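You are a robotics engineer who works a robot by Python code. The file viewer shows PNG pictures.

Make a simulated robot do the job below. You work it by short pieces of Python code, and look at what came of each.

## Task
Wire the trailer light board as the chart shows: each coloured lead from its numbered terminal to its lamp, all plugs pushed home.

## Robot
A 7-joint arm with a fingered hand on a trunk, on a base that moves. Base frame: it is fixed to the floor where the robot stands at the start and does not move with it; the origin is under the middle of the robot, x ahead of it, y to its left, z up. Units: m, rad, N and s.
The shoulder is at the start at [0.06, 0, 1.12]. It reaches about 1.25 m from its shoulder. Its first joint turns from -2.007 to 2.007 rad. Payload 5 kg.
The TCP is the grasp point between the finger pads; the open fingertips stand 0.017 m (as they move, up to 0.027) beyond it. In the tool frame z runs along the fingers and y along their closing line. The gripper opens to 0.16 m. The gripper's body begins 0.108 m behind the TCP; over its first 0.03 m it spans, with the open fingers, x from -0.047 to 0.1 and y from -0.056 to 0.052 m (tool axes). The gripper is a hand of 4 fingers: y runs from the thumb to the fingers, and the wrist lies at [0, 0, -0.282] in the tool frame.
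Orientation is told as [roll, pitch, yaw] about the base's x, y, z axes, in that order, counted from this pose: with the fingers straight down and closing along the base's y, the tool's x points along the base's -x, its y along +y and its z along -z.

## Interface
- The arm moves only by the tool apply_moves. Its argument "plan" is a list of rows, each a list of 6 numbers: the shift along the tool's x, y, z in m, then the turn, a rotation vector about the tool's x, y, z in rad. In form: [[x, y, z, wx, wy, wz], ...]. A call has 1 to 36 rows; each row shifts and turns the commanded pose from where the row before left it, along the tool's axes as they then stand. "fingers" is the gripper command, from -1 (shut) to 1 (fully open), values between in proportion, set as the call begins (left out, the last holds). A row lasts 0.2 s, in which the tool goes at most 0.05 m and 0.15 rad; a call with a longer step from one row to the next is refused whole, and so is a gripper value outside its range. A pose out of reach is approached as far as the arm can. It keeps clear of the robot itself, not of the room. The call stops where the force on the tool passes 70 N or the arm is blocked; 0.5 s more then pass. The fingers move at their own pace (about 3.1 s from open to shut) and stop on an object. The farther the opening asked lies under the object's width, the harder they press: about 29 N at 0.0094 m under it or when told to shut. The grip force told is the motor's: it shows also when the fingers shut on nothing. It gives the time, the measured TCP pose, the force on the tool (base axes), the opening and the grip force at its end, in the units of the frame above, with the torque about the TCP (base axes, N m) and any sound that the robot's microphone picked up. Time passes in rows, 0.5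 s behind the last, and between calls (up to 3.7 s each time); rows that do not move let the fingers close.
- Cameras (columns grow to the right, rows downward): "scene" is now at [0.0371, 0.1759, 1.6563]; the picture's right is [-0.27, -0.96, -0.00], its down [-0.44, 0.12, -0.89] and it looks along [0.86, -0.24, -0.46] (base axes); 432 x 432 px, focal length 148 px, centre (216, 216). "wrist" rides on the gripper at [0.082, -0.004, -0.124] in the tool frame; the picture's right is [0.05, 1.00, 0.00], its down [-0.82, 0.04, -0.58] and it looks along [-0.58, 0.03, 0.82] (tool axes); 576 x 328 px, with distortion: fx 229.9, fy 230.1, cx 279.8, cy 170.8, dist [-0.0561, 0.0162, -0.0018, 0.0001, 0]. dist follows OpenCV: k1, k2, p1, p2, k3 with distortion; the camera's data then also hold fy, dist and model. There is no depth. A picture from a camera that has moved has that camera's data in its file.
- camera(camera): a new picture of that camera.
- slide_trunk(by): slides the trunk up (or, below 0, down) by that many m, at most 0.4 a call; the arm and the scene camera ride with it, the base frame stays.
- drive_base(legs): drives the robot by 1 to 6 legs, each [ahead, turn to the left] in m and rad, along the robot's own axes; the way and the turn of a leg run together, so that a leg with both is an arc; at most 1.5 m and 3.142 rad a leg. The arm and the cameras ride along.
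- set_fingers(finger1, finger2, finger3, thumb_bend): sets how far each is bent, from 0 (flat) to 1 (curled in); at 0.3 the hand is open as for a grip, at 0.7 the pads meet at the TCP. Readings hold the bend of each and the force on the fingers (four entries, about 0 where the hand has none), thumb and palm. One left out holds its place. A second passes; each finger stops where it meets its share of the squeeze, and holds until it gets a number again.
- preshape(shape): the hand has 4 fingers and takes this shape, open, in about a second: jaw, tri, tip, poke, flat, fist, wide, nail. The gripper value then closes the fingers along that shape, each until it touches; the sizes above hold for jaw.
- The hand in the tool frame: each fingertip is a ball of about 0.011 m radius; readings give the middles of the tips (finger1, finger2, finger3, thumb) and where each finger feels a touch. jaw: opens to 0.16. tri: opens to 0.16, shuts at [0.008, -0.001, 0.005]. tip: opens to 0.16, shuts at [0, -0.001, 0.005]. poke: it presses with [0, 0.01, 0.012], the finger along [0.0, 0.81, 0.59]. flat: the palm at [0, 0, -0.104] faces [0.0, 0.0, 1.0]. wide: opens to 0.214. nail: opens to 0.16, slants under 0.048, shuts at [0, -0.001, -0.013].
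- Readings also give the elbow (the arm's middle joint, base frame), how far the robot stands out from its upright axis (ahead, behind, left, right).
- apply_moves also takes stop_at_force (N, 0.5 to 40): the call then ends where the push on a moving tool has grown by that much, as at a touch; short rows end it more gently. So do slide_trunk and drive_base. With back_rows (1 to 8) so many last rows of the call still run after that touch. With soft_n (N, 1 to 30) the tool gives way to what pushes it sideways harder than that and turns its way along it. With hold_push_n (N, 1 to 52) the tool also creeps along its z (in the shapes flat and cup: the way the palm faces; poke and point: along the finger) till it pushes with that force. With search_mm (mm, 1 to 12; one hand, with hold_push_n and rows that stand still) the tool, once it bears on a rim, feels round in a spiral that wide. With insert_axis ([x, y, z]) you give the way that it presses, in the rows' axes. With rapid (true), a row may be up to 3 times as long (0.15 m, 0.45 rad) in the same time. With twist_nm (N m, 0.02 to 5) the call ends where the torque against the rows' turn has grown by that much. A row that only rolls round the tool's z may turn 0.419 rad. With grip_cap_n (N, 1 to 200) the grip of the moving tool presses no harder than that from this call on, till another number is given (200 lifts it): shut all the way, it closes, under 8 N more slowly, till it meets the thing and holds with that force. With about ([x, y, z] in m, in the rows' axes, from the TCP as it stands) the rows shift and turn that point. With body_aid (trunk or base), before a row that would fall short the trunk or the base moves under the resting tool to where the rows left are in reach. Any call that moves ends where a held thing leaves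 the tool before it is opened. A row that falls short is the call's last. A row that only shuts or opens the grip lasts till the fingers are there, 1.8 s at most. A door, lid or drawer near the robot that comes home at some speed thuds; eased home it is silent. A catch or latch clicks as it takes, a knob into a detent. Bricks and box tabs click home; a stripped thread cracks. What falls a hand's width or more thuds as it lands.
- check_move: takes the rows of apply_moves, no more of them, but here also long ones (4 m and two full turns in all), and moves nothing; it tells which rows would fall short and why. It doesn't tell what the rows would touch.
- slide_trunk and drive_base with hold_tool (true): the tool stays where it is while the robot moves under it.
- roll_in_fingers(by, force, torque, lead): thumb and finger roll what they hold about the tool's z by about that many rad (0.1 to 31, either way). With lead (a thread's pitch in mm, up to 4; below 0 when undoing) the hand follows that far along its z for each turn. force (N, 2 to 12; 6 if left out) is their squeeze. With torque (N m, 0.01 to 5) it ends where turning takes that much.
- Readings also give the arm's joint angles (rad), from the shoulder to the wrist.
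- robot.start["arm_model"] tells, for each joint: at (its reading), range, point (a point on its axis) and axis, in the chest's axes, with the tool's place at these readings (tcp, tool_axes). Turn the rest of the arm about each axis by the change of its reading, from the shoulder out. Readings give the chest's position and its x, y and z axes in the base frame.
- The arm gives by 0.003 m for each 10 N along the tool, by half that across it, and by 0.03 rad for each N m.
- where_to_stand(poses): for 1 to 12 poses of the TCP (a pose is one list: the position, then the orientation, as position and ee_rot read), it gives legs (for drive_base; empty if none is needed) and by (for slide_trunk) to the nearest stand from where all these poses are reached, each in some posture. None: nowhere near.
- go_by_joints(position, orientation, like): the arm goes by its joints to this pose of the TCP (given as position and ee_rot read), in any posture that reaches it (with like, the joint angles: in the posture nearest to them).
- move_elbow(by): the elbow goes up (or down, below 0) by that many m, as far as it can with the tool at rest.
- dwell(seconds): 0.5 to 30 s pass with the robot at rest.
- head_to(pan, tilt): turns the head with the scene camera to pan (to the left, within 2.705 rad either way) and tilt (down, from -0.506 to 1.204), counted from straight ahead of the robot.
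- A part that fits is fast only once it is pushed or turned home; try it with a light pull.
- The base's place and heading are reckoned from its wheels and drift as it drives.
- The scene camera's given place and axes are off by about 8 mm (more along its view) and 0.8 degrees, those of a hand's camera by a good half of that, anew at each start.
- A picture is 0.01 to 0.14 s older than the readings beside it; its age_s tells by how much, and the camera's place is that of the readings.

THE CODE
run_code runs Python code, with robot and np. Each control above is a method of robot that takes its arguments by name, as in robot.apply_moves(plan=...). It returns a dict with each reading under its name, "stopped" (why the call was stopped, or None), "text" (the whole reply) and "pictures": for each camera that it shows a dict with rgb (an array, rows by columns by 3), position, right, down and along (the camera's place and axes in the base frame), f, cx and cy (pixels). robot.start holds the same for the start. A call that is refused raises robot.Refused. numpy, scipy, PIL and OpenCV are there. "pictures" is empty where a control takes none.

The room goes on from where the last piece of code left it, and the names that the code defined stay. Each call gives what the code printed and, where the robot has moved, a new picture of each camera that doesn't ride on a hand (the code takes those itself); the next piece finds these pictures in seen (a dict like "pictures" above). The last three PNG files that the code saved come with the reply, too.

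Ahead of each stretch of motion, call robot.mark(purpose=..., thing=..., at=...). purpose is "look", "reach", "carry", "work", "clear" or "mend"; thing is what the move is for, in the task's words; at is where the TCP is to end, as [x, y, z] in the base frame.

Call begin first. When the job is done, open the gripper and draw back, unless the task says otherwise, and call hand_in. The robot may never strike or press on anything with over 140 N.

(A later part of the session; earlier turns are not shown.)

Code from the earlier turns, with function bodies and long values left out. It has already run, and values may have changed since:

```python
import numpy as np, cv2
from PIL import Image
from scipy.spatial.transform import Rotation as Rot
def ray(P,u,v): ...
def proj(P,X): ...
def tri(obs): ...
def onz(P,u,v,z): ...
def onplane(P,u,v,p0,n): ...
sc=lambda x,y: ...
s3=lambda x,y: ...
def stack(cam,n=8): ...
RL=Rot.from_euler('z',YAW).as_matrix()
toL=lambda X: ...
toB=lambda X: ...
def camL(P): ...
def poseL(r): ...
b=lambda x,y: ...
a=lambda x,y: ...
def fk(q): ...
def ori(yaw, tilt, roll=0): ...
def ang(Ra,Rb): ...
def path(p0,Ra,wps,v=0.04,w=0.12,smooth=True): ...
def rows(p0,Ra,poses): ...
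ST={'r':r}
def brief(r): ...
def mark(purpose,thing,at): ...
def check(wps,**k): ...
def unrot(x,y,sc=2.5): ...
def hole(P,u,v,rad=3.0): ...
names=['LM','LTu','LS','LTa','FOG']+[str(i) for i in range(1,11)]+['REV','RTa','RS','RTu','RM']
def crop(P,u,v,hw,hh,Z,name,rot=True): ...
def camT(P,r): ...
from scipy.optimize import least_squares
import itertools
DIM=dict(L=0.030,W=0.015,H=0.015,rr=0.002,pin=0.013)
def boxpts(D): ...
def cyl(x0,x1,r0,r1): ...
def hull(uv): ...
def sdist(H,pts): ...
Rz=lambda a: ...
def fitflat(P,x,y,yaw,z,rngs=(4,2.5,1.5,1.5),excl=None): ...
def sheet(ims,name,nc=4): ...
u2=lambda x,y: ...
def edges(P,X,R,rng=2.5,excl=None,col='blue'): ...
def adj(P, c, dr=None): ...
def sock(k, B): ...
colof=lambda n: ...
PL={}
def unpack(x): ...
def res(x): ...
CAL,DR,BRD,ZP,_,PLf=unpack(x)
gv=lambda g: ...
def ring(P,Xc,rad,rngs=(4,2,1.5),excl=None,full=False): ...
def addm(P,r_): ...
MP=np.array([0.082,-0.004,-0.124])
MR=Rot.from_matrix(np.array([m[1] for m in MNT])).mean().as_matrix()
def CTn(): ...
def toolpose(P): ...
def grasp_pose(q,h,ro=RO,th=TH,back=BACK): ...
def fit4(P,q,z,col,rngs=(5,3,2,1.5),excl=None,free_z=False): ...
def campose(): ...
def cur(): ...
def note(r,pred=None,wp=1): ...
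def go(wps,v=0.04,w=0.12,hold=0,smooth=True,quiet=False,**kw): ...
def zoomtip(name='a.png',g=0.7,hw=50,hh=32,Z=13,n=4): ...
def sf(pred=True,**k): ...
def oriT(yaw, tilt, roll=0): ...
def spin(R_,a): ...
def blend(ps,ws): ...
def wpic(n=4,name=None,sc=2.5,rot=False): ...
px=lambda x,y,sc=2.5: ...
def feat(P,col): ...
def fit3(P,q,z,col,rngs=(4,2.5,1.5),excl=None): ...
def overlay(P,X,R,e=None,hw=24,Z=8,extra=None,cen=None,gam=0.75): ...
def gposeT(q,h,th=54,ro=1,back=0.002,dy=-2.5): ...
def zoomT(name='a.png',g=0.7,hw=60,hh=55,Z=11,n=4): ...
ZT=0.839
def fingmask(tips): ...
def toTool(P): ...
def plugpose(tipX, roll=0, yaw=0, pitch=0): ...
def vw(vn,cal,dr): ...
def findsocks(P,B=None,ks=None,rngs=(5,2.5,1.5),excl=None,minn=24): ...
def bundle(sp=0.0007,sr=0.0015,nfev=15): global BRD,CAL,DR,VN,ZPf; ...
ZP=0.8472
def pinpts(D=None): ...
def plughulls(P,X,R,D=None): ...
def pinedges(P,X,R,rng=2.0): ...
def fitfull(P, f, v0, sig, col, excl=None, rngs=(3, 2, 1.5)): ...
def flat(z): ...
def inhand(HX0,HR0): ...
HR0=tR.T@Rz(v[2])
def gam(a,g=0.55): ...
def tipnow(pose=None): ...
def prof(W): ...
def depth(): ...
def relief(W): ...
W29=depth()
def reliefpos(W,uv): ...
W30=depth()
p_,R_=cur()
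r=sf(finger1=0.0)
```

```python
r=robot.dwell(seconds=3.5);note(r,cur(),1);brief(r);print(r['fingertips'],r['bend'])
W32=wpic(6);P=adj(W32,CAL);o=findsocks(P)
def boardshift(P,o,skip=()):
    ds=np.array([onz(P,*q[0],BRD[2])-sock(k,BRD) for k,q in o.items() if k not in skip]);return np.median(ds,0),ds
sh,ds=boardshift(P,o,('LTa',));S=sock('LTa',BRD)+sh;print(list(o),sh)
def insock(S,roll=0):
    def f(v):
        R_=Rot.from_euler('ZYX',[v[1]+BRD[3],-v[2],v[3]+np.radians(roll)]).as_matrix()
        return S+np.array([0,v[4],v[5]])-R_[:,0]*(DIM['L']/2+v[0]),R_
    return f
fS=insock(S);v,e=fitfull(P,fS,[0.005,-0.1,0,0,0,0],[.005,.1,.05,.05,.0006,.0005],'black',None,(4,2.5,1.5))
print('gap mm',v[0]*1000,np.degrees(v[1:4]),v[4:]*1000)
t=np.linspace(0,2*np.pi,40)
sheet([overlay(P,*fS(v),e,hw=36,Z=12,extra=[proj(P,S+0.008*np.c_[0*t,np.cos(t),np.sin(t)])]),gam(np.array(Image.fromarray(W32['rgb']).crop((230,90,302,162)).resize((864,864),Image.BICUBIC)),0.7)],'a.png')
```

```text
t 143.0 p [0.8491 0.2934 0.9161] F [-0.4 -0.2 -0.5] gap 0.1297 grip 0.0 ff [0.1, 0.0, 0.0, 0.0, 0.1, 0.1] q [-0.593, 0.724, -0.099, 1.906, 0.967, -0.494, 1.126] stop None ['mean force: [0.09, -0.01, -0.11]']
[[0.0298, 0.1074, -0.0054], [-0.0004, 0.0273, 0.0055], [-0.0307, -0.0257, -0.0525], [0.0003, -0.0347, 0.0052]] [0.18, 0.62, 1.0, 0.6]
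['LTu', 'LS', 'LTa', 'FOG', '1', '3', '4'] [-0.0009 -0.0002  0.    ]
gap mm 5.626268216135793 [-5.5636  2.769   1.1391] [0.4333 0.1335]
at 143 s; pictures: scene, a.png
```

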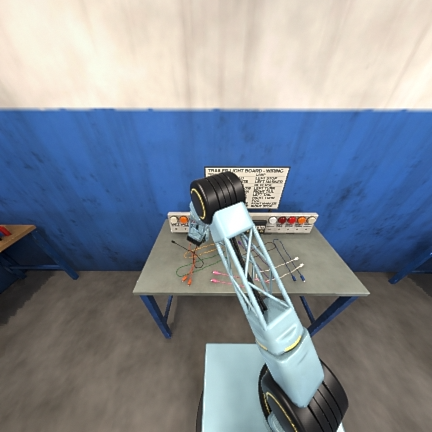

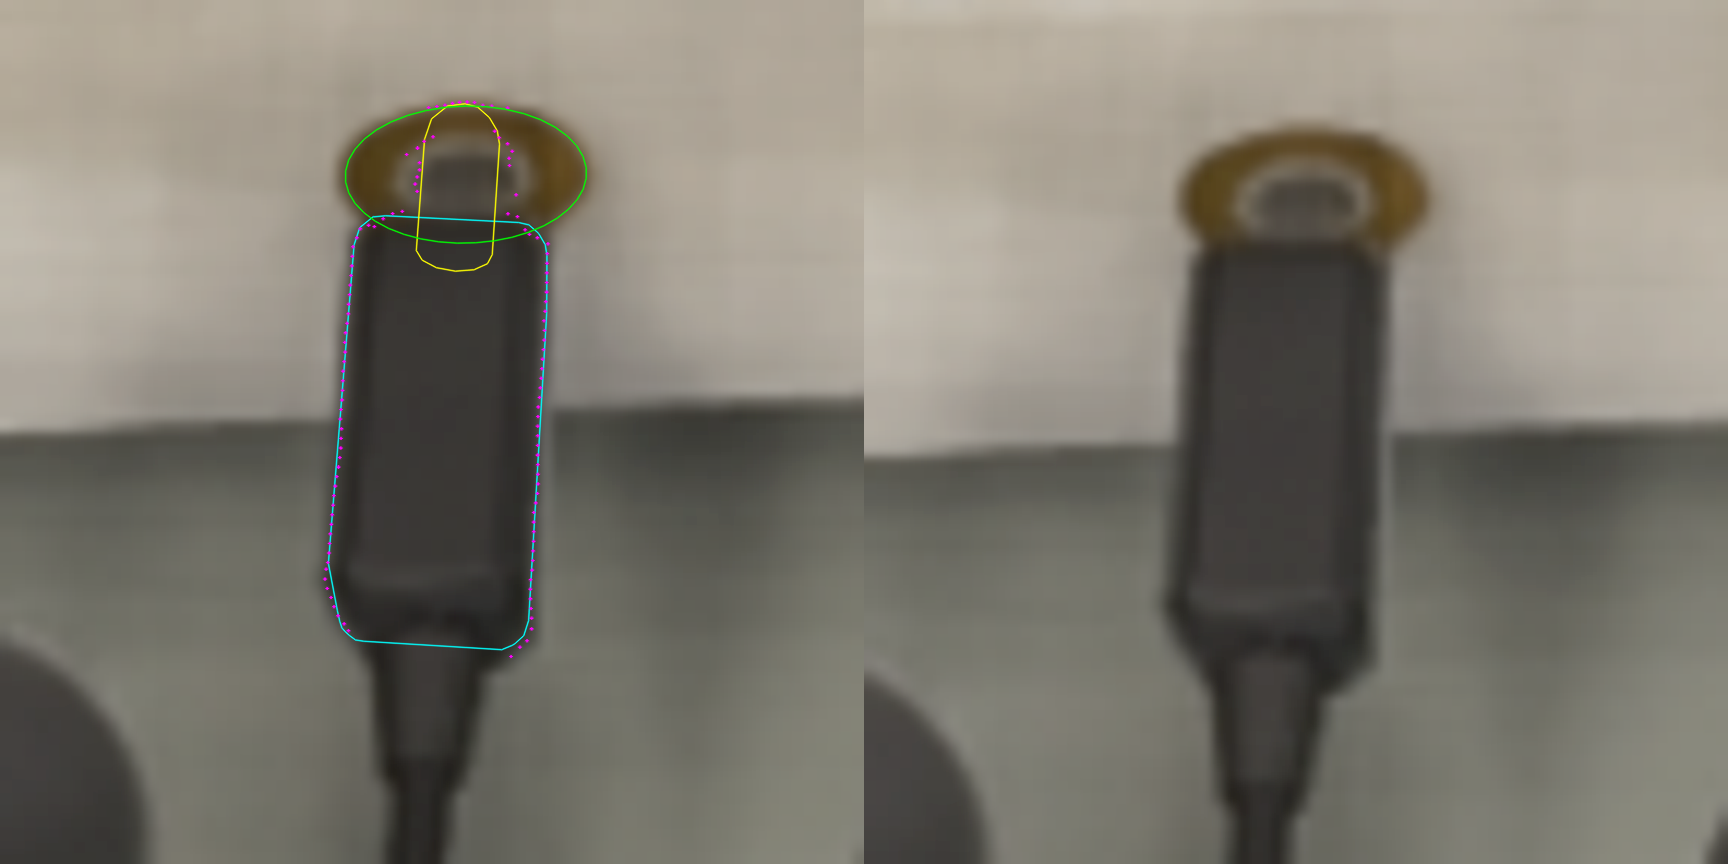

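```python
Xp,Rp=fS(v);print(Xp)
mark('work','black lead into LEFT TAIL',Xp)
c=Xp-0.0065*Rp[:,0]+[0,0,0.001];Rt=oriT(-8,54,0)
PP=np.array([0,-0.002,0.0055])
ST['est']=toolpose(W32)
r=go([(c-Rt@PP+[-0.008,0,0.008],Rt),(c-Rt@PP,Rt)],v=0.008,w=0.04,grip_cap_n=200)
print(r['fingertips'],r['bend'])
W33=zoomT('a.png',hw=80,hh=70,Z=9)
```

```text
[0.8895 0.2999 0.8945]
t 144.8 p [0.8778 0.299  0.8991] F [ 0.4 -1.   1. ] gap 0.1511 grip 0.1 ff [0.0, 0.1, 0.0, 0.1, 0.0, 0.0] q [-0.634, 0.806, -0.143, 1.803, 1.112, -0.515, 1.038] stop None ["joints allow a turn about the tool's z of: [3.142, -6.283]"]
  est [0.8782 0.2992 0.8983] err [-0.0005 -0.0002  0.0007] 0.0016
[[0.0297, 0.1269, -0.0169], [-0.0004, 0.0273, 0.0055], [-0.0307, -0.0257, -0.0525], [0.0003, -0.0347, 0.0052]] [0.0, 0.62, 1.0, 0.6]
at 145 s; pictures: scene, a.png
```

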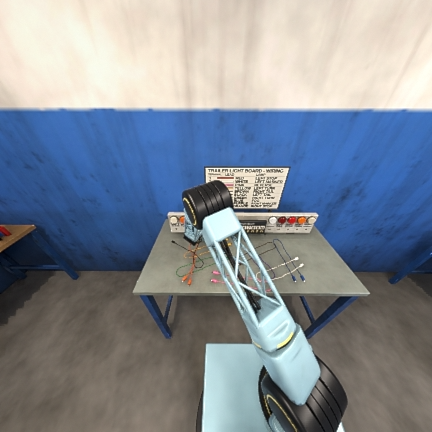

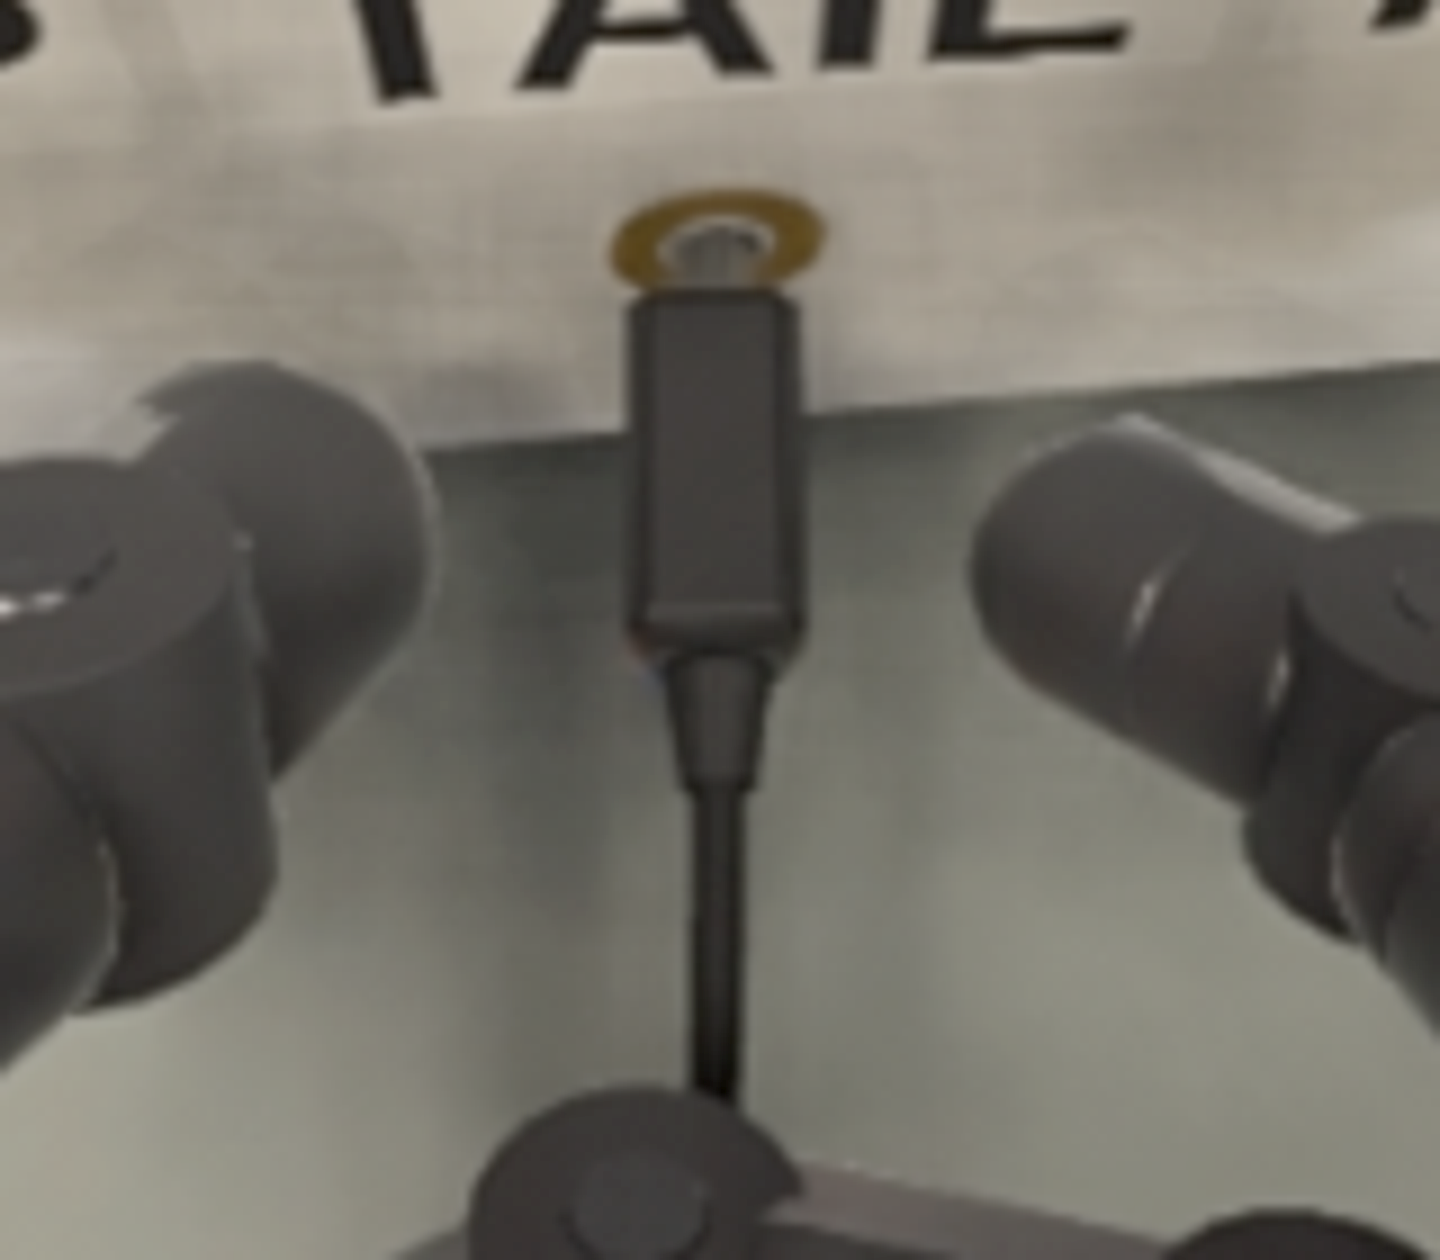

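```python
def fitin(W,k,col,v0=None,roll=0,excl=None,name='b.png',skip=()):
    P=adj(W,CAL);o=findsocks(P);sh,ds=boardshift(P,o,tuple(skip)+(k,));S=sock(k,BRD)+sh
    fS=insock(S,roll);v0=np.array([0.005,0,0,0,0,0]) if v0 is None else np.array(v0,float)
    v=v0.copy();sig=np.array([.005,.1,.05,.1,.0006,.0005])
    for rg in(4,2.5,1.5):
        e=edges(P,*fS(v),rg,excl,col)
        def rs(q):
            a=sdist(plughulls(P,*fS(q))[0],e);a=np.sign(a)*np.sqrt(2*0.16*(np.sqrt(1+(a/0.4)**2)-1));return np.r_[a,(q-v0*[1,1,0,0,0,0])/sig*0.8]
        v=least_squares(rs,v,x_scale=sig).x
    print(k,'gap mm',round(v[0]*1000,1),'yaw,pitch,roll',np.degrees(v[1:4]).round(1),(v[4:]*1000).round(1),'shift',sh,len(ds))
    t=np.linspace(0,2*np.pi,40)
    im=overlay(P,*fS(v),e,hw=40,Z=10,extra=[proj(P,S+(0.0096 if k.isdigit() else 0.008)*np.c_[0*t,np.cos(t),np.sin(t)])])
    if name:sheet([im],name)
    return v,S,im
v33,S,im0=fitin(W33,'LTa','black',v)
r=sf(finger2=0.76,thumb_bend=0.76)
W34=wpic();FM=fingmask(r['fingertips'])
v34,S,im1=fitin(W34,'LTa','black',v33,excl=FM);sheet([im0,im1],'b.png')
```

```text
LTa gap mm 6.0 yaw,pitch,roll [-5.1 -0.6 -0.1] [0.2 0. ] shift [-0.0014  0.0012  0.    ] 4
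t 146.0 p [0.8772 0.2999 0.8964] F [-0.2  2.   0.1] gap 0.1264 grip 14.2 ff [0.0, 13.1, 0.0, 0.1, 15.8, 0.0] q [-0.634, 0.806, -0.141, 1.803, 1.107, -0.515, 1.04] stop None ['mean force: [-1.1, 0.44, -0.16]', 'touch: [-, [-0.0008, 0.0103, 0.0023], -, [0.0011, -0.0038, 0.0049]]']
   [[0.03, 0.1239, -0.0138], [-0.0002, 0.0176, 0.0034], [-0.0307, -0.0257, -0.0525], [0.0002, -0.0135, 0.0027]] [0.01, 0.68, 1.0, 0.69]
LTa gap mm 6.3 yaw,pitch,roll [ 1.7  0.1 -1.3] [-0.9  0. ] shift [-0.0009  0.0007  0.    ] 5
at 146 s; pictures: scene, b.png
```

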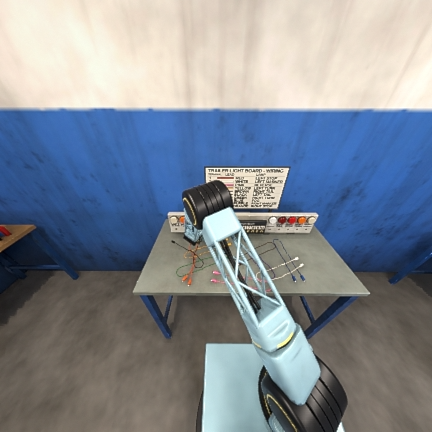

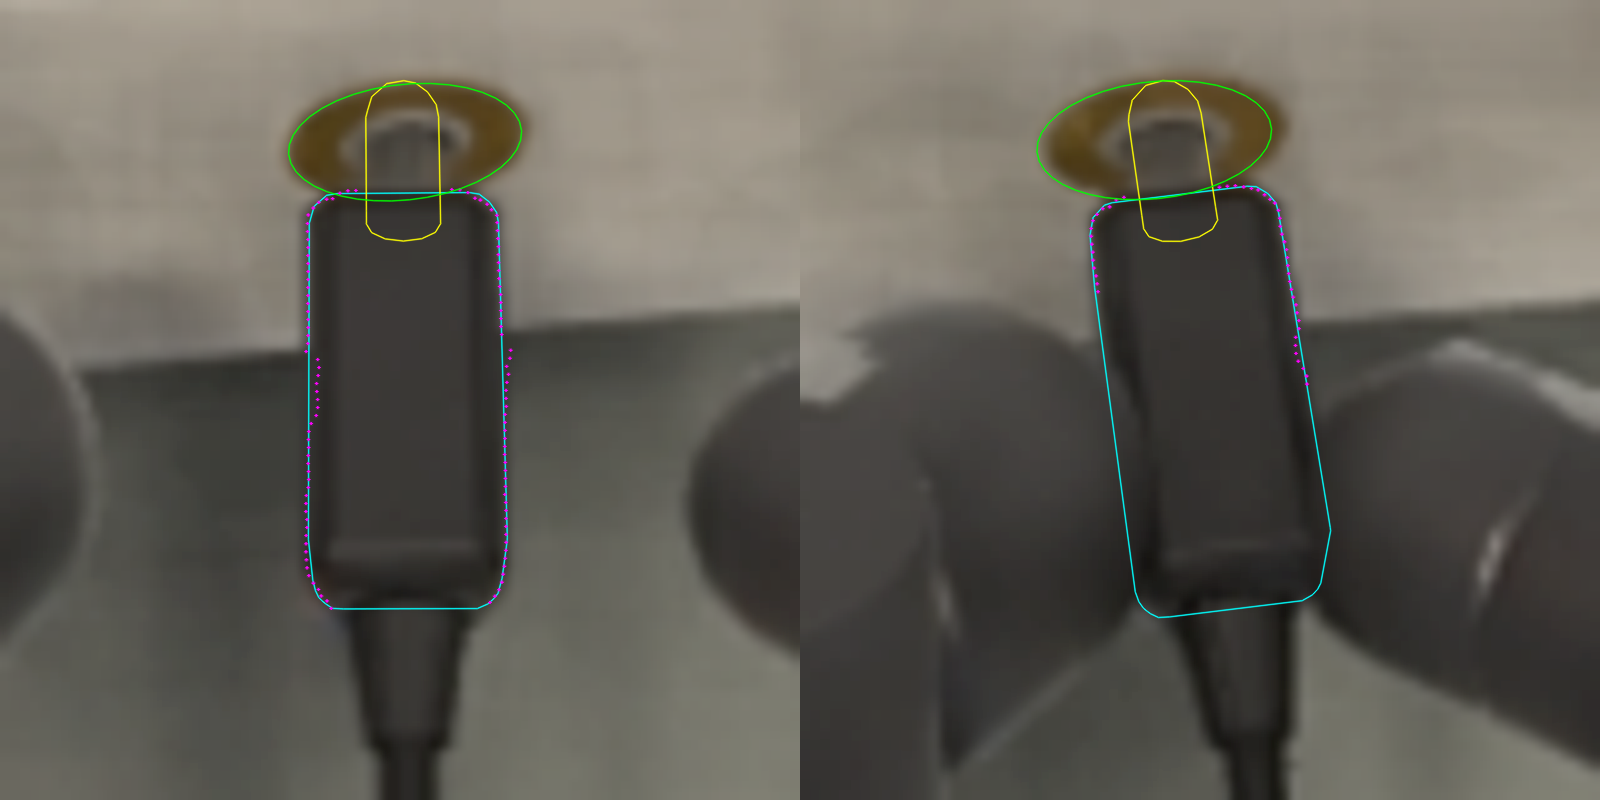

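```python
p_,R_=cur()
r=go([(p_+[0.015,0.0005,0],R_)],v=0.0015,smooth=False,stop_at_force=33,hold=2)
print(r['text'])
W35=wpic();FM=fingmask(r['fingertips'])
v35,S,im1=fitin(W35,'LTa','black',v34,excl=FM)
```

```text
t 148.7 p [0.8877 0.3002 0.8982] F [-12.3   1.5   0.7] gap 0.1286 grip 16.2 ff [0.0, 15.5, 0.0, 0.1, 16.8, 0.0] q [-0.63, 0.817, -0.147, 1.775, 1.133, -0.499, 1.011] stop None ['mean force: [-7.16, -9.98, -0.09]', 'touch: [-, [0.0, 0.0099, 0.0006], -, [0.0, -0.0044, 0.0047]]', "joints allow a turn about the tool's z of: [3.142, -6.283]", 'heard: snap']
  est [0.8879 0.3005 0.8977] err [-0.0054  0.0004  0.0007] 0.0029
t: 148.7
position: [0.9704, -0.0591, 0.8982]
ee_rot: [0.003, 0.941, -2.207]
force: [-7.2, -10.1, 0.7]
mean force: [-7.16, -9.98, -0.09]
moment: [-0.01, 0.01, -0.02]
finger_gap: 0.1286
grasp_force: 16.2
shape: fingers
bend: [0.0, 0.68, 1.0, 0.71]
finger forces: [0.0, 15.5, 0.0, 0.1, 16.8, 0.0]
fingertips: [[0.0302, 0.1262, -0.016], [0.0003, 0.0167, 0.0025], [-0.0307, -0.0257, -0.0525], [0.0004, -0.0142, 0.0031]]
touch: [-, [0.0, 0.0099, 0.0006], -, [0.0, -0.0044, 0.0047]]
joint angles: [-0.63, 0.817, -0.147, 1.775, 1.133, -0.499, 1.011]
elbow: [0.8044, -0.5216, 1.4282]
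joints allow a turn about the tool's z of: [3.142, -6.283]
trunk travel left (down, up): [-0.475, 0.515]
robot x, y, heading: [0.8209, -0.9641, 1.068]
stands out: [0.893, 0.31, 0.399, 0.35]
chest position: [0.8183, -0.9663, 1.1208]
chest axes: [[0.4798, 0.8774, 0.0005], [-0.8774, 0.4798, -0.0002], [-0.0004, -0.0004, 1.0]]
head pan, tilt: [0.0, 0.621]
heard: snap
LTa gap mm 3.5 yaw,pitch,roll [ 2.3 -0.2 -7.1] [-0.4  0.1] shift [-0.0001  0.0005  0.    ] 3
at 149 s; pictures: scene, b.png
```

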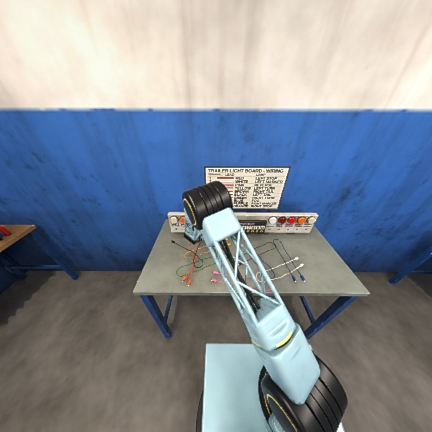

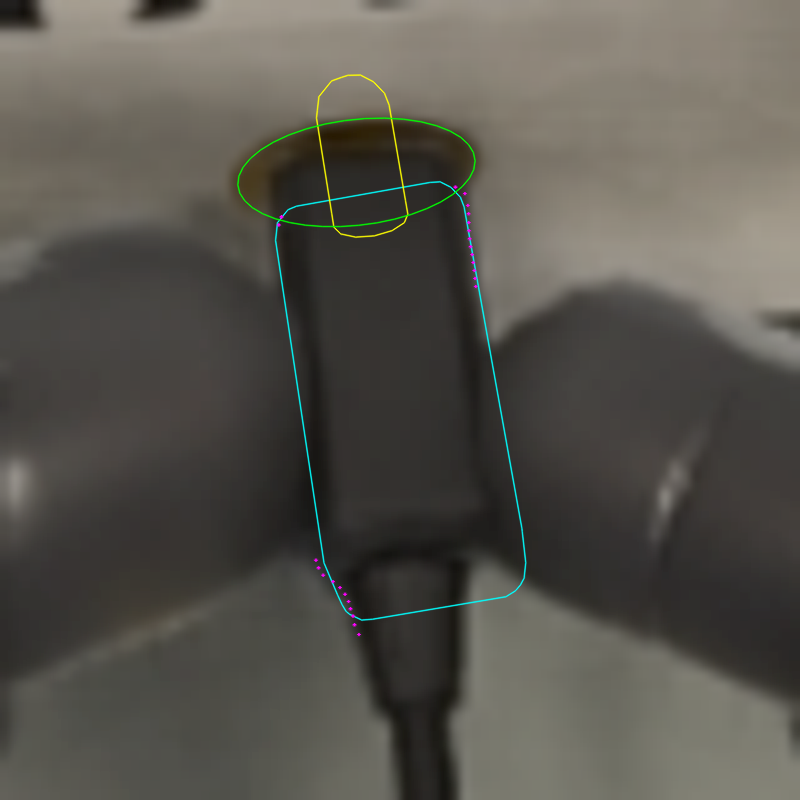

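```python
p_,R_=cur()
r=go([(p_+[-0.008,0,0],R_)],v=0.002,smooth=False,hold=2)
print(np.array(r['mean force'])@RL)
mark('clear','black lead',[0.85,0.3,0.92])
r=sf(finger2=0.62,thumb_bend=0.61)
p_,R_=cur()
r=go([(p_+[-0.025,0,0.018],R_)],v=0.015)
W36=wpic();v36,S,im1=fitin(W36,'LTa','black',[0.001,0,0,0,0,0])
```

```text
t 150.5 p [0.8854 0.3014 0.899 ] F [0.2 4.5 0.3] gap 0.1282 grip 15.0 ff [0.0, 13.5, 0.1, 0.0, 17.3, 0.0] q [-0.628, 0.813, -0.143, 1.784, 1.119, -0.508, 1.023] stop None ['mean force: [-3.28, 3.16, 0.39]', 'touch: [-, [0.0001, 0.0105, 0.0019], -, [0.0, -0.003, 0.0049]]', "joints allow a turn about the tool's z of: [3.142, -6.283]"]
  est [0.8857 0.3008 0.8984] err [0.0056 0.0009 0.0013] 0.0063
[1.2059 4.392  0.39  ]
t 151.7 p [0.8846 0.3013 0.897 ] F [-2.6 -0.6  0.9] gap 0.145 grip 1.7 ff [0.0, 0.0, 0.0, 0.1, 3.0, 0.0] q [-0.63, 0.812, -0.143, 1.787, 1.119, -0.508, 1.025] stop None ['mean force: [-0.67, -0.13, 0.24]', 'touch: [-, -, -, [0.008, -0.0333, 0.0186]]']
   [[0.0302, 0.1262, -0.016], [0.0004, 0.0268, 0.0057], [-0.0307, -0.0257, -0.0525], [0.0002, -0.0303, 0.0042]] [0.0, 0.62, 1.0, 0.62]
t 153.2 p [0.8601 0.2993 0.9155] F [-0.5  0.4  0.8] gap 0.1466 grip 0.0 ff [0.0, 0.1, 0.0, 0.0, 0.1, 0.1] q [-0.658, 0.759, -0.152, 1.852, 1.126, -0.52, 1.033] stop None ["joints allow a turn about the tool's z of: [3.142, -6.283]"]
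  est [0.8601 0.3004 0.9158] err [-0.     -0.0015 -0.0007] 0.0025
LTa gap mm -1.5 yaw,pitch,roll [ 0.4  0.3 -1.2] [-1.3  0.3] shift [-0.0018  0.0025  0.    ] 7
at 153 s; pictures: scene, b.png
```

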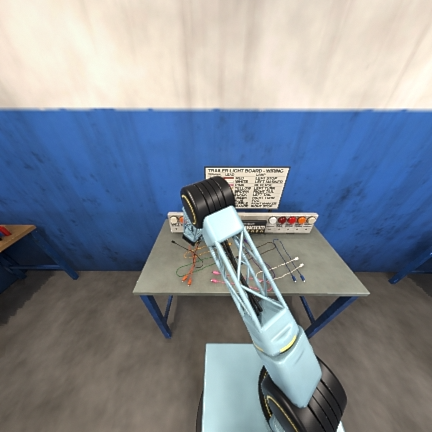

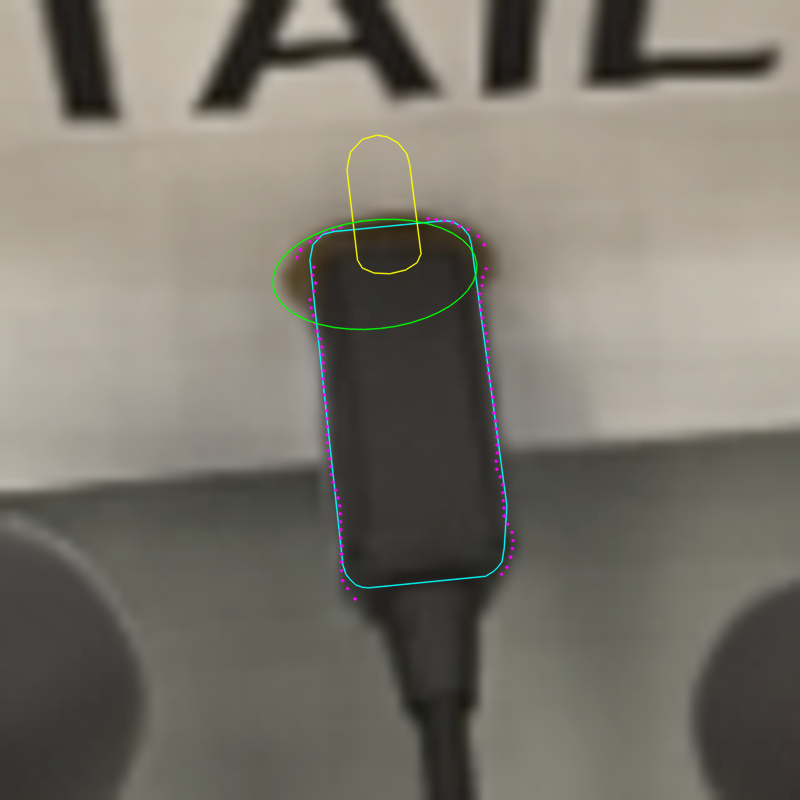

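```python
SEATED={'LTa':'black'}
def chain(pts,rads,step=0.006):
    out=[]
    for (a_,b_),(ra,rb) in zip(zip(pts[:-1],pts[1:]),zip(rads[:-1],rads[1:])):
        a_,b_=np.array(a_),np.array(b_);n=int(np.linalg.norm(b_-a_)/step)+2
        for t in np.linspace(0,1,n):out.append(np.r_[a_+(b_-a_)*t,ra+(rb-ra)*t])
    return np.array(out)
def boxsurf(lo,hi,step=0.012):
    g=[np.linspace(l,h_,int((h_-l)/step)+2) for l,h_ in zip(lo,hi)];Pn=np.array(list(itertools.product(*g)))
    m=((np.isclose(Pn,lo))|(np.isclose(Pn,hi))).any(1);return np.c_[Pn[m],np.zeros(m.sum())]
def handmodel(op=0.0):
    H={}
    H['f1']=chain([(.03,.127,-.016),(.03,.1116,-.037),(.03,.0845,-.066),(.03,.045,-.11)],[.0115,.0115,.013,.014])
    H['f2']=np.r_[chain([(0,.0135+op,.0058),(0,.035+op*.8,-.011),(0,.053+op*.5,-.05),(0,.045,-.11)],[.011,.0115,.013,.014]),[[s_*.0055,.0105+op,.0188,0] for s_ in(-1,1)]]
    H['f3']=chain([(-.03,-.026,-.053),(-.03,-.008,-.038),(-.03,.035,-.049),(-.03,.045,-.11)],[.011,.011,.013,.014])
    H['th']=np.r_[chain([(0,-.018-op,.0045),(0,-.031-op*.8,-.018),(0,-.058-op*.5,-.051),(0,-.045,-.11)],[.013,.014,.016,.017]),[[s_*.0077,-.021-op,.019,0] for s_ in(-1,1)]]
    H['palm']=boxsurf((-.047,-.056,-.167),(.05,.052,-.108))
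    cb=boxsurf((-.022,-.022,-.025),(.022,.022,0.002),0.01);cb[:,:3]=cb[:,:3]@MR.T+MP;H['cam']=cb
    H['wrist']=chain([(0,0,-.17),(0,0,-.23),(0,0,-.282)],[.045,.05,.06],0.02)
    return H
def sdbox(Q,lo,hi):
    c=(np.array(lo)+hi)/2;h_=(np.array(hi)-lo)/2;d_=np.abs(Q-c)-h_
    return np.linalg.norm(np.maximum(d_,0),axis=1)+np.minimum(d_.max(1),0)
def world(Q,skip=()):
    Xf,Y0=BRD[0],BRD[1];o={}
    o['table']=sdbox(Q,(0.455,-0.645,0.80),(1.103,0.66,ZT))
    o['board']=sdbox(Q,(Xf,Y0-0.543,0.862),(Xf+0.029,Y0+0.543,1.033))
    o['box']=sdbox(Q,(Xf-0.022,Y0-0.177,0.866),(Xf,Y0+0.177,0.989))
    o['chart']=sdbox(Q,(0.958,Y0-0.272,1.045),(0.97,Y0+0.272,1.37))
    o['post']=np.minimum(sdbox(Q,(0.968,0.212,ZT),(0.992,0.238,1.36)),sdbox(Q,(0.968,-0.222,ZT),(0.992,-0.198,1.36)))
    o['strut']=np.minimum(sdbox(Q,(0.936,0.41,ZT),(0.96,0.44,1.04)),sdbox(Q,(0.936,-0.425,ZT),(0.96,-0.395,1.04)))
    o['foot']=np.minimum(sdbox(Q,(0.90,0.39,ZT),(1.015,0.455,0.862)),sdbox(Q,(0.90,-0.44,ZT),(1.015,-0.375,0.862)))
    o['wall']=WALL-Q[:,0]
    dl=[]
    for k in names:
        if k.isdigit():continue
        s_=sock(k,BRD);rr=np.hypot(Q[:,1]-s_[1],Q[:,2]-0.992)-0.027;ax=(Xf-0.031)-Q[:,0];ax=np.maximum(ax,Q[:,0]-Xf)
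        dl.append(np.hypot(np.maximum(rr,0),np.maximum(ax,0))+np.minimum(np.maximum(rr,ax),0))
    o['lamp']=np.min(dl,0)
    dp=[sdbox(Q,sock(k,BRD)-[0.036,0.007,0.007],sock(k,BRD)+[0,0.007,0.007]) for k in SEATED if k not in skip]
    if dp:o['plugs']=np.min(dp,0)
    return o
WALL=1.128
def clear(poses,op=0.0,skip=(),ign=(),thr=0.006,H=None,show=True):
    H=H or handmodel(op);best={}
    for i,(p_,R_) in enumerate(poses):
        for n,A in H.items():
            for k,d_ in world(A[:,:3]@R_.T+p_,skip).items():
                if k in ign:continue
                m=(d_-A[:,3]).min()
                if m<best.get((n,k),(9,))[0]:best[n,k]=(m,i)
    out={k:(round(v[0]*1000,1),v[1]) for k,v in best.items() if v[0]<thr}
    if show:print('clearance mm',{a+'/'+b_:(float(v[0]),v[1]) for (a,b_),v in out.items()})
    return min([v[0] for v in best.values()])
HXn,HRn=np.array([-0.0018,-0.0017,0.0125])+0.0015*HR0[:,0],HR0
HX,HR=HXn,HRn
for k,rls in{'10':[0],'9':[-20,-30,-45],'8':[-20,-30],'7':[-20],'1':[-20],'FOG':[-30,-36,-42,-50],'REV':[0,10],'RTa':[0],'LS':[0],'LTu':[0]}.items():
    SEATED={str(int(k)+1):'x'} if k.isdigit() and k!='10' else {'LTa':'x','1':'x','10':'x'}
    for rl in rls:
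        print(k,rl,end=' ');clear([plugpose(sock(k,BRD)+[DIM['pin'],0,0],roll=rl)],thr=0.008)
SEATED={'LTa':'black'}
S3=camL(stack('scene',6));Image.fromarray(S3['rgb']).crop((155,205,325,295)).resize((1700,900),Image.BICUBIC).save('a.png')
```

```text
10 0 clearance mm {'f2/box': (5.5, 0), 'f2/plugs': (-2.9, 0), 'th/box': (2.3, 0), 'th/plugs': (-3.6, 0)}
9 -20 clearance mm {'f1/lamp': (5.3, 0), 'f2/box': (5.5, 0), 'f2/plugs': (1.0, 0), 'th/box': (2.4, 0)}
9 -30 clearance mm {'f1/lamp': (5.3, 0), 'f2/box': (5.5, 0), 'f2/plugs': (5.1, 0), 'th/box': (2.4, 0)}
9 -45 clearance mm {'f2/box': (5.5, 0), 'th/box': (2.4, 0)}
8 -20 clearance mm {'f1/lamp': (5.9, 0), 'f2/box': (5.6, 0), 'f2/plugs': (1.0, 0), 'th/box': (2.4, 0)}
8 -30 clearance mm {'f2/box': (5.6, 0), 'f2/plugs': (5.1, 0), 'th/box': (2.4, 0)}
7 -20 clearance mm {'f2/box': (5.6, 0), 'f2/plugs': (1.0, 0), 'th/box': (2.5, 0)}
1 -20 clearance mm {'f2/box': (5.9, 0), 'f2/plugs': (1.0, 0), 'th/box': (2.7, 0)}
FOG -30 clearance mm {'f1/box': (-4.8, 0), 'f2/board': (6.1, 0), 'th/board': (2.9, 0), 'th/plugs': (1.5, 0)}
FOG -36 clearance mm {'f1/box': (3.3, 0), 'f2/board': (6.1, 0), 'th/board': (2.9, 0), 'th/plugs': (1.4, 0)}
FOG -42 clearance mm {'f2/board': (6.1, 0), 'th/board': (2.9, 0), 'th/plugs': (1.7, 0)}
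FOG -50 clearance mm {'f1/lamp': (5.5, 0), 'f2/board': (6.1, 0), 'th/board': (2.9, 0), 'th/plugs': (4.2, 0)}
REV 0 clearance mm {'f2/board': (5.5, 0), 'th/board': (2.4, 0), 'th/box': (5.3, 0)}
REV 10 clearance mm {'f2/board': (5.5, 0), 'th/board': (2.4, 0)}
RTa 0 clearance mm {'f2/board': (5.4, 0), 'th/board': (2.3, 0)}
LS 0 clearance mm {'f2/board': (6.3, 0), 'th/board': (3.1, 0)}
LTu 0 clearance mm {'f2/board': (6.3, 0), 'th/board': (3.2, 0)}
at 153 s; pictures: a.png
```

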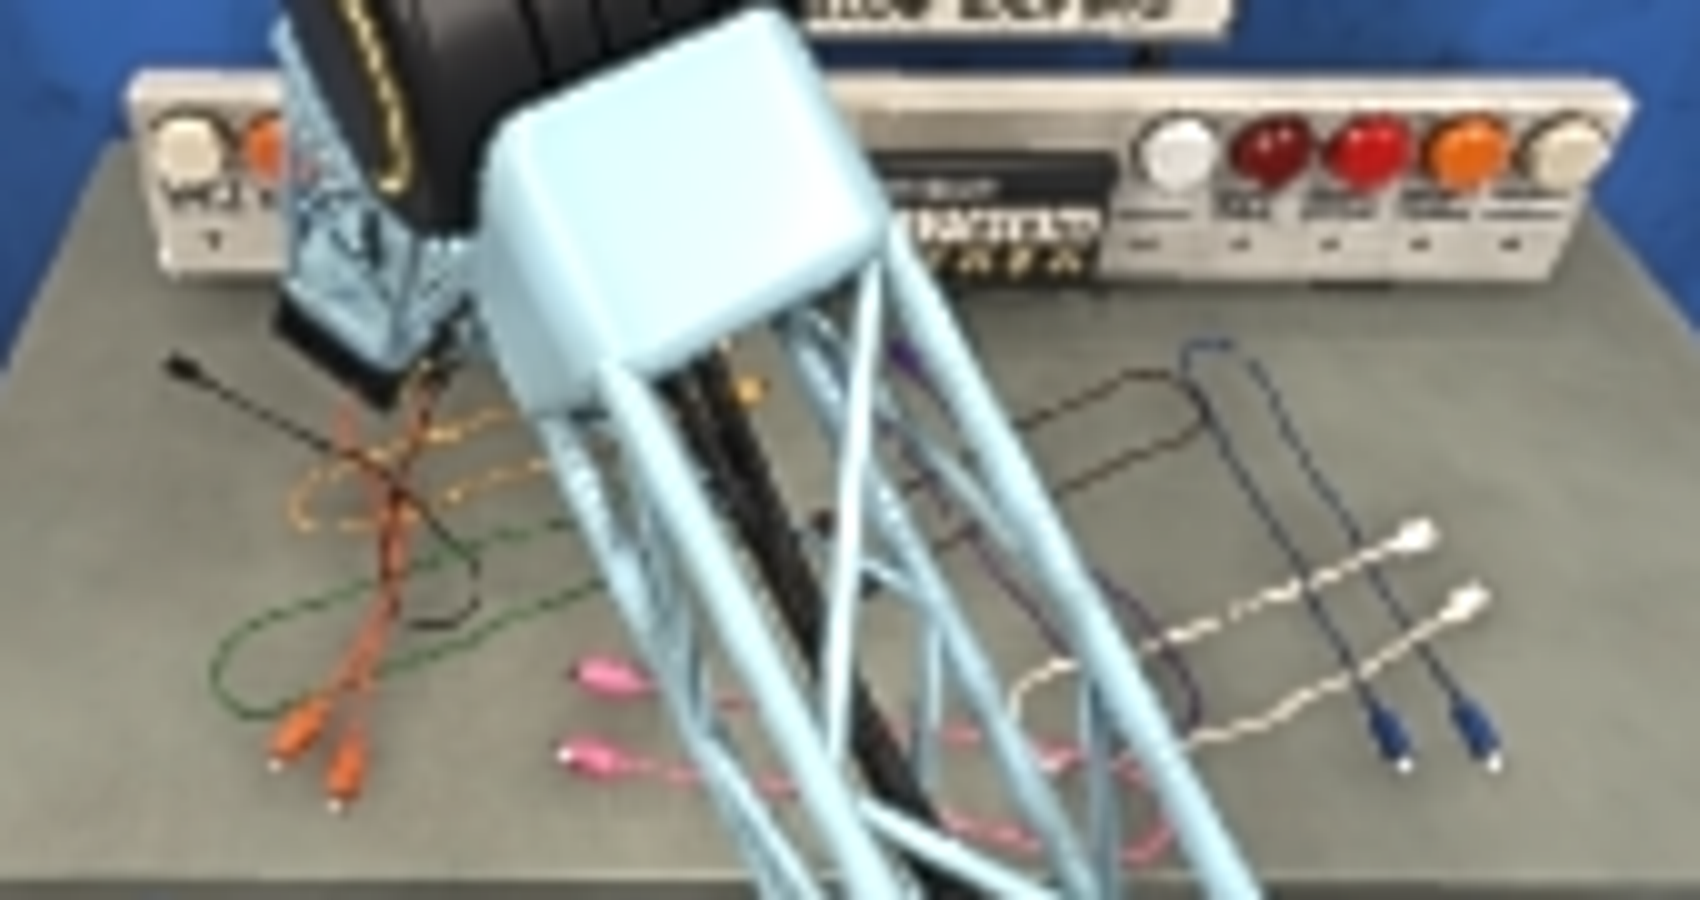

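```python
def sceneloc(x,y):
    q=onz(S3,*b(x,y),ZP);return q
print([sceneloc(*q) for q in[(300,730),(275,763),(347,770),(340,803),(180,368),(603,676),(592,756)]])
def sweep(p1,yaw0,yaw1,z,th=54,n=4,p0=None,R1=None):
    p0=cur()[0] if p0 is None else np.array(p0);p1=np.array(p1);out=[]
    for t in np.linspace(0,1,n+1)[1:]:
        q=p0+(p1-p0)*t;q[2]=q[2]+max(0,z-q[2])*min(1,np.sin(np.pi*t)*1.6)
        out.append((q,oriT(yaw0+(yaw1-yaw0)*t,th)))
    if R1 is not None:out[-1]=(out[-1][0],R1)
    return out
def chk(wps,op=0.007,**k):
    p0,Ra=cur();ps=path(p0,Ra,wps,**k);pl=rows(p0,Ra,ps);print(len(pl),'rows',robot.check_move(plan=pl[:36])['text'].split('\nfingertips')[0]);clear(ps,op,thr=0.02)
wps=sweep([0.515,0.37,0.935],-8,168,1.0,n=6)
chk(wps,w=0.14)
```

```text
[array([0.551 , 0.3853, 0.8472]), array([0.5305, 0.3961, 0.8472]), array([0.5261, 0.3543, 0.8472]), array([0.5066, 0.3554, 0.8472]), array([0.8439, 0.5242, 0.8472]), array([0.5859, 0.2089, 0.8472]), array([0.5343, 0.215 , 0.8472])]
24 rows every row is in reach
clearance mm {'f1/lamp': (15.3, 5), 'f2/plugs': (12.0, 0), 'th/plugs': (17.1, 0)}
at 153 s; pictures: scene
```

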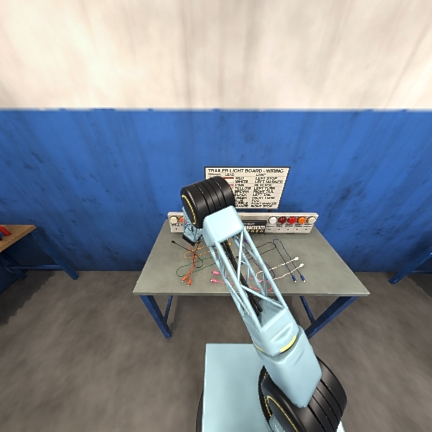

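```python
mark('reach','orange lead',[0.51,0.355,0.856])
r=robot.set_fingers(finger2=0.645,thumb_bend=0.635);note(r,cur(),3)
wps=sweep([0.52,0.362,0.915],-8,168,1.0,n=6)
r=go(wps,w=0.14);print(r['fingertips'],r['bend'])
W=wpic(name='a.png');W40=W
```

```text
t 160.3 p [0.5202 0.3624 0.9162] F [0.1 0.5 0.1] gap 0.1417 grip 0.0 ff [0.0, 0.1, 0.1, 0.0, 0.1, 0.0] q [0.314, 1.684, 1.611, 1.587, -0.735, 1.669, -0.024] stop None ["joints allow a turn about the tool's z of: [4.538, -1.222]"]
  est [0.52   0.362  0.9159] err [0.0002 0.0004 0.0012] 0.0073
[[0.0302, 0.1262, -0.016], [0.0002, 0.022, 0.0075], [-0.0307, -0.0257, -0.0525], [0.0002, -0.0257, 0.0042]] [0.0, 0.64, 1.0, 0.63]
at 160 s; pictures: scene, a.png
```

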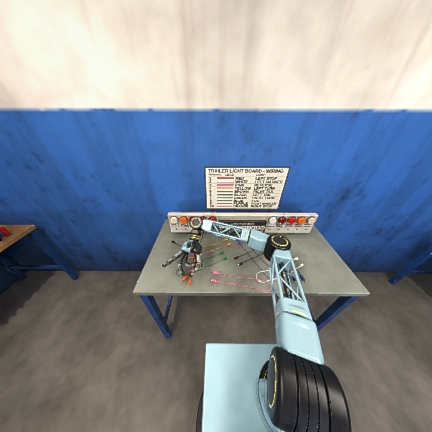

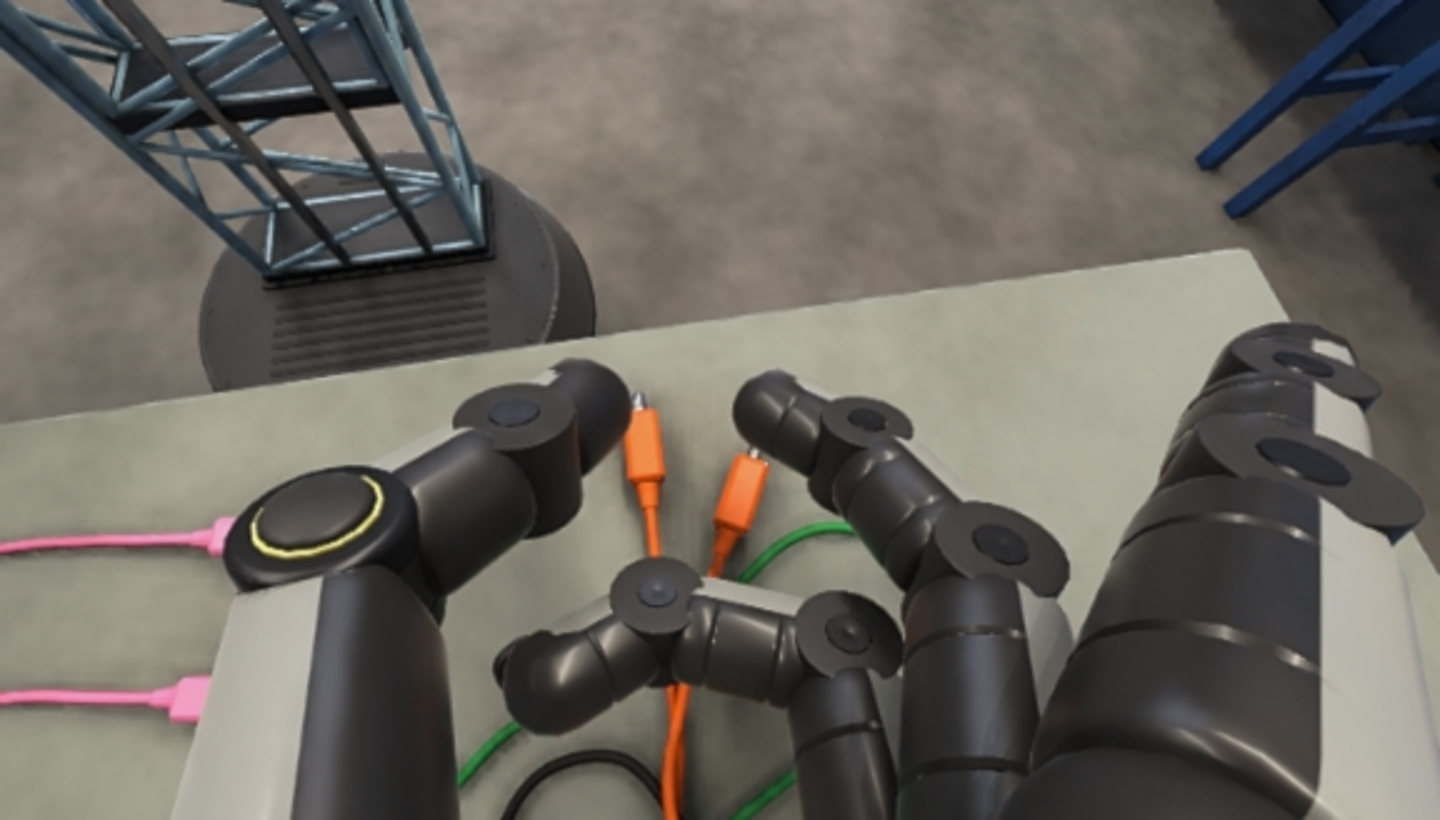

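```python
print('elbow',toL(r['elbow']))
def locate(W,col,c,t,z=None,excl=None,sc=2.5):
    z=ZP if z is None else z
    P=adj(W,CAL);A_=onz(P,*px(*c,sc),z);B_=onz(P,*px(*t,sc),z);q=np.r_[A_[:2],np.arctan2(*(B_-A_)[1::-1])]
    return refit(W,col,q,z,excl)
def refit(W,col,q,z=None,excl=None,rngs=(4,2.5,1.5)):
    z=ZP if z is None else z;P=adj(W,CAL)
    v,e=fitfull(P,flat(z),q,[.01,.01,.3],col,excl,rngs)
    print(col,v[:2],round(np.degrees(v[2]),1),len(e));return v,overlay(P,np.r_[v[:2],z],Rz(v[2]),e,hw=30,Z=8)
FM=fingmask(r['fingertips'])
PL['orangeA'],i0=locate(W,'orange',(644,447),(639,395),excl=FM);PL['orangeB'],i1=locate(W,'orange',(740,494),(756,449),excl=FM);sheet([i0,i1],'b.png')
def gposeT(q,h,th=54,ro=0.5,back=0.0055,dy=-1.5):
    R_=oriT(np.degrees(q[2])+dy,th,ro);c=np.array([q[0]-back*np.cos(q[2]),q[1]-back*np.sin(q[2]),ZT+0.0135+h])
    return c-R_@PP,R_
def vsplug(pose,q,op=0.007):
    o={}
    for n,A in handmodel(op).items():
        Q=(A[:,:3]@pose[1].T+pose[0]-[q[0],q[1],ZT+0.006])@Rz(q[2])
        m=(np.minimum(sdbox(Q,(-.013,-.0062,-.006),(.013,.0062,.006)),sdbox(Q,(-.03,-.003,-.003),(.024,.003,.003)))-A[:,3]).min()
        if m<0.01:o[n]=round(float(m)*1000,1)
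    return o
for a_,b_ in(('orangeA','orangeB'),('orangeB','orangeA')):print(a_,vsplug(gposeT(PL[a_],0),PL[b_]),vsplug(gposeT(PL[a_],0),PL[b_],0.004))
```

```text
elbow [ 0.5651 -0.1115  1.0702]
orange [0.5029 0.3496] 175.9 76
orange [0.5261 0.3818] 152.1 97
orangeA {'f2': -6.1, 'f3': 6.3} {'f2': -5.2, 'f3': 6.3}
orangeB {'th': -6.8} {'th': -4.1}
at 160 s; pictures: b.png
```

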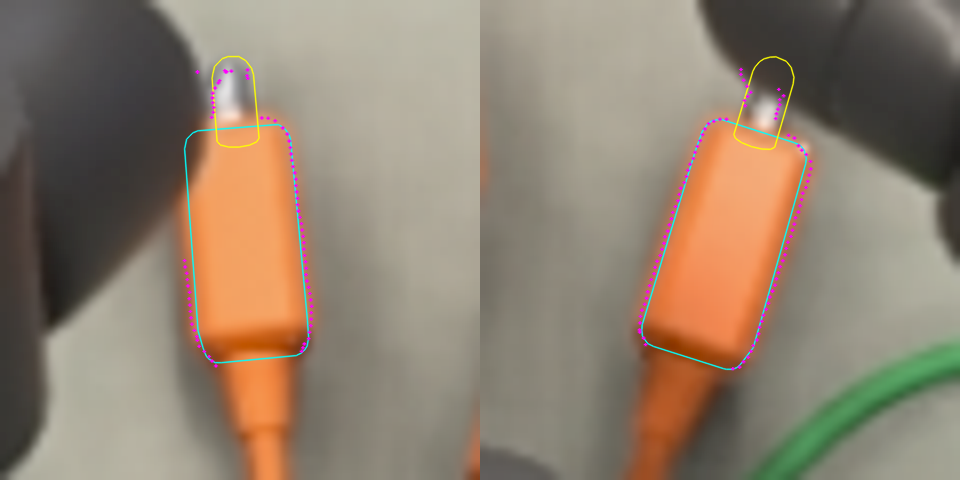

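```python
qA=PL['orangeA'];ST['est']=blend([cur(),toolpose(W)],[1,1])
r=go([gposeT(qA,0.016,49,back=-0.015),gposeT(qA,0.0025,49,back=-0.014)],v=0.015,w=0.04,grip_cap_n=13)
r=go([gposeT(qA,0.0025,49,back=0.0065),gposeT(qA,0.003,54,back=0.0055)],v=0.006,w=0.04,smooth=False,stop_at_force=6)
W41=zoomT('a.png',hw=80,hh=70,Z=9);print(toL(r['elbow']))
v,i0=refit(W41,'orange',qA,excl=FM,rngs=(6,3,1.5));sheet([i0],'b.png')
def relgrip(W,q):
    tp,tR=toolpose(W);c=tp+tR@PP;d_=Rz(q[2]).T@(c-np.r_[q[:2],ZT]);hd=tR@np.array([0,-1,0]);ya=np.degrees((np.arctan2(hd[1],hd[0])-np.pi/2-q[2]+np.pi)%(2*np.pi)-np.pi)
    print('pinch: ahead, left, above table mm',(d_*1000).round(1),'hand yaw',round(ya,1));return d_
relgrip(W41,v)
```

```text
t 162.0 p [0.4931 0.3523 0.8581] F [-0.5 -0.1 -0.2] gap 0.1439 grip 0.2 ff [0.0, 0.0, 0.0, 0.0, 0.0, 0.0] q [0.305, 1.703, 1.548, 1.658, -0.853, 1.656, -0.077] stop None ["joints allow a turn about the tool's z of: [4.712, -1.222]"]
  est [0.4934 0.3525 0.8588] err [-0.0001  0.0001 -0.0005] 0.0049
t 164.0 p [0.5142 0.3501 0.8585] F [ 0.9 -0.3  2.3] gap 0.1439 grip 0.0 ff [0.0, 0.1, 0.0, 0.0, 0.0, 0.0] q [0.283, 1.721, 1.55, 1.555, -0.792, 1.724, -0.131] stop None ["joints allow a turn about the tool's z of: [4.712, -1.047]"]
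  est [0.5136 0.3506 0.8587] err [ 0.0012 -0.0006 -0.0002] 0.0021
[ 0.5655 -0.0935  1.041 ]
orange [0.5037 0.35  ] 175.3 130
pinch: ahead, left, above table mm [-6.5  0.2 16.6] hand yaw -0.8
at 164 s; pictures: scene, a.png, b.png
```

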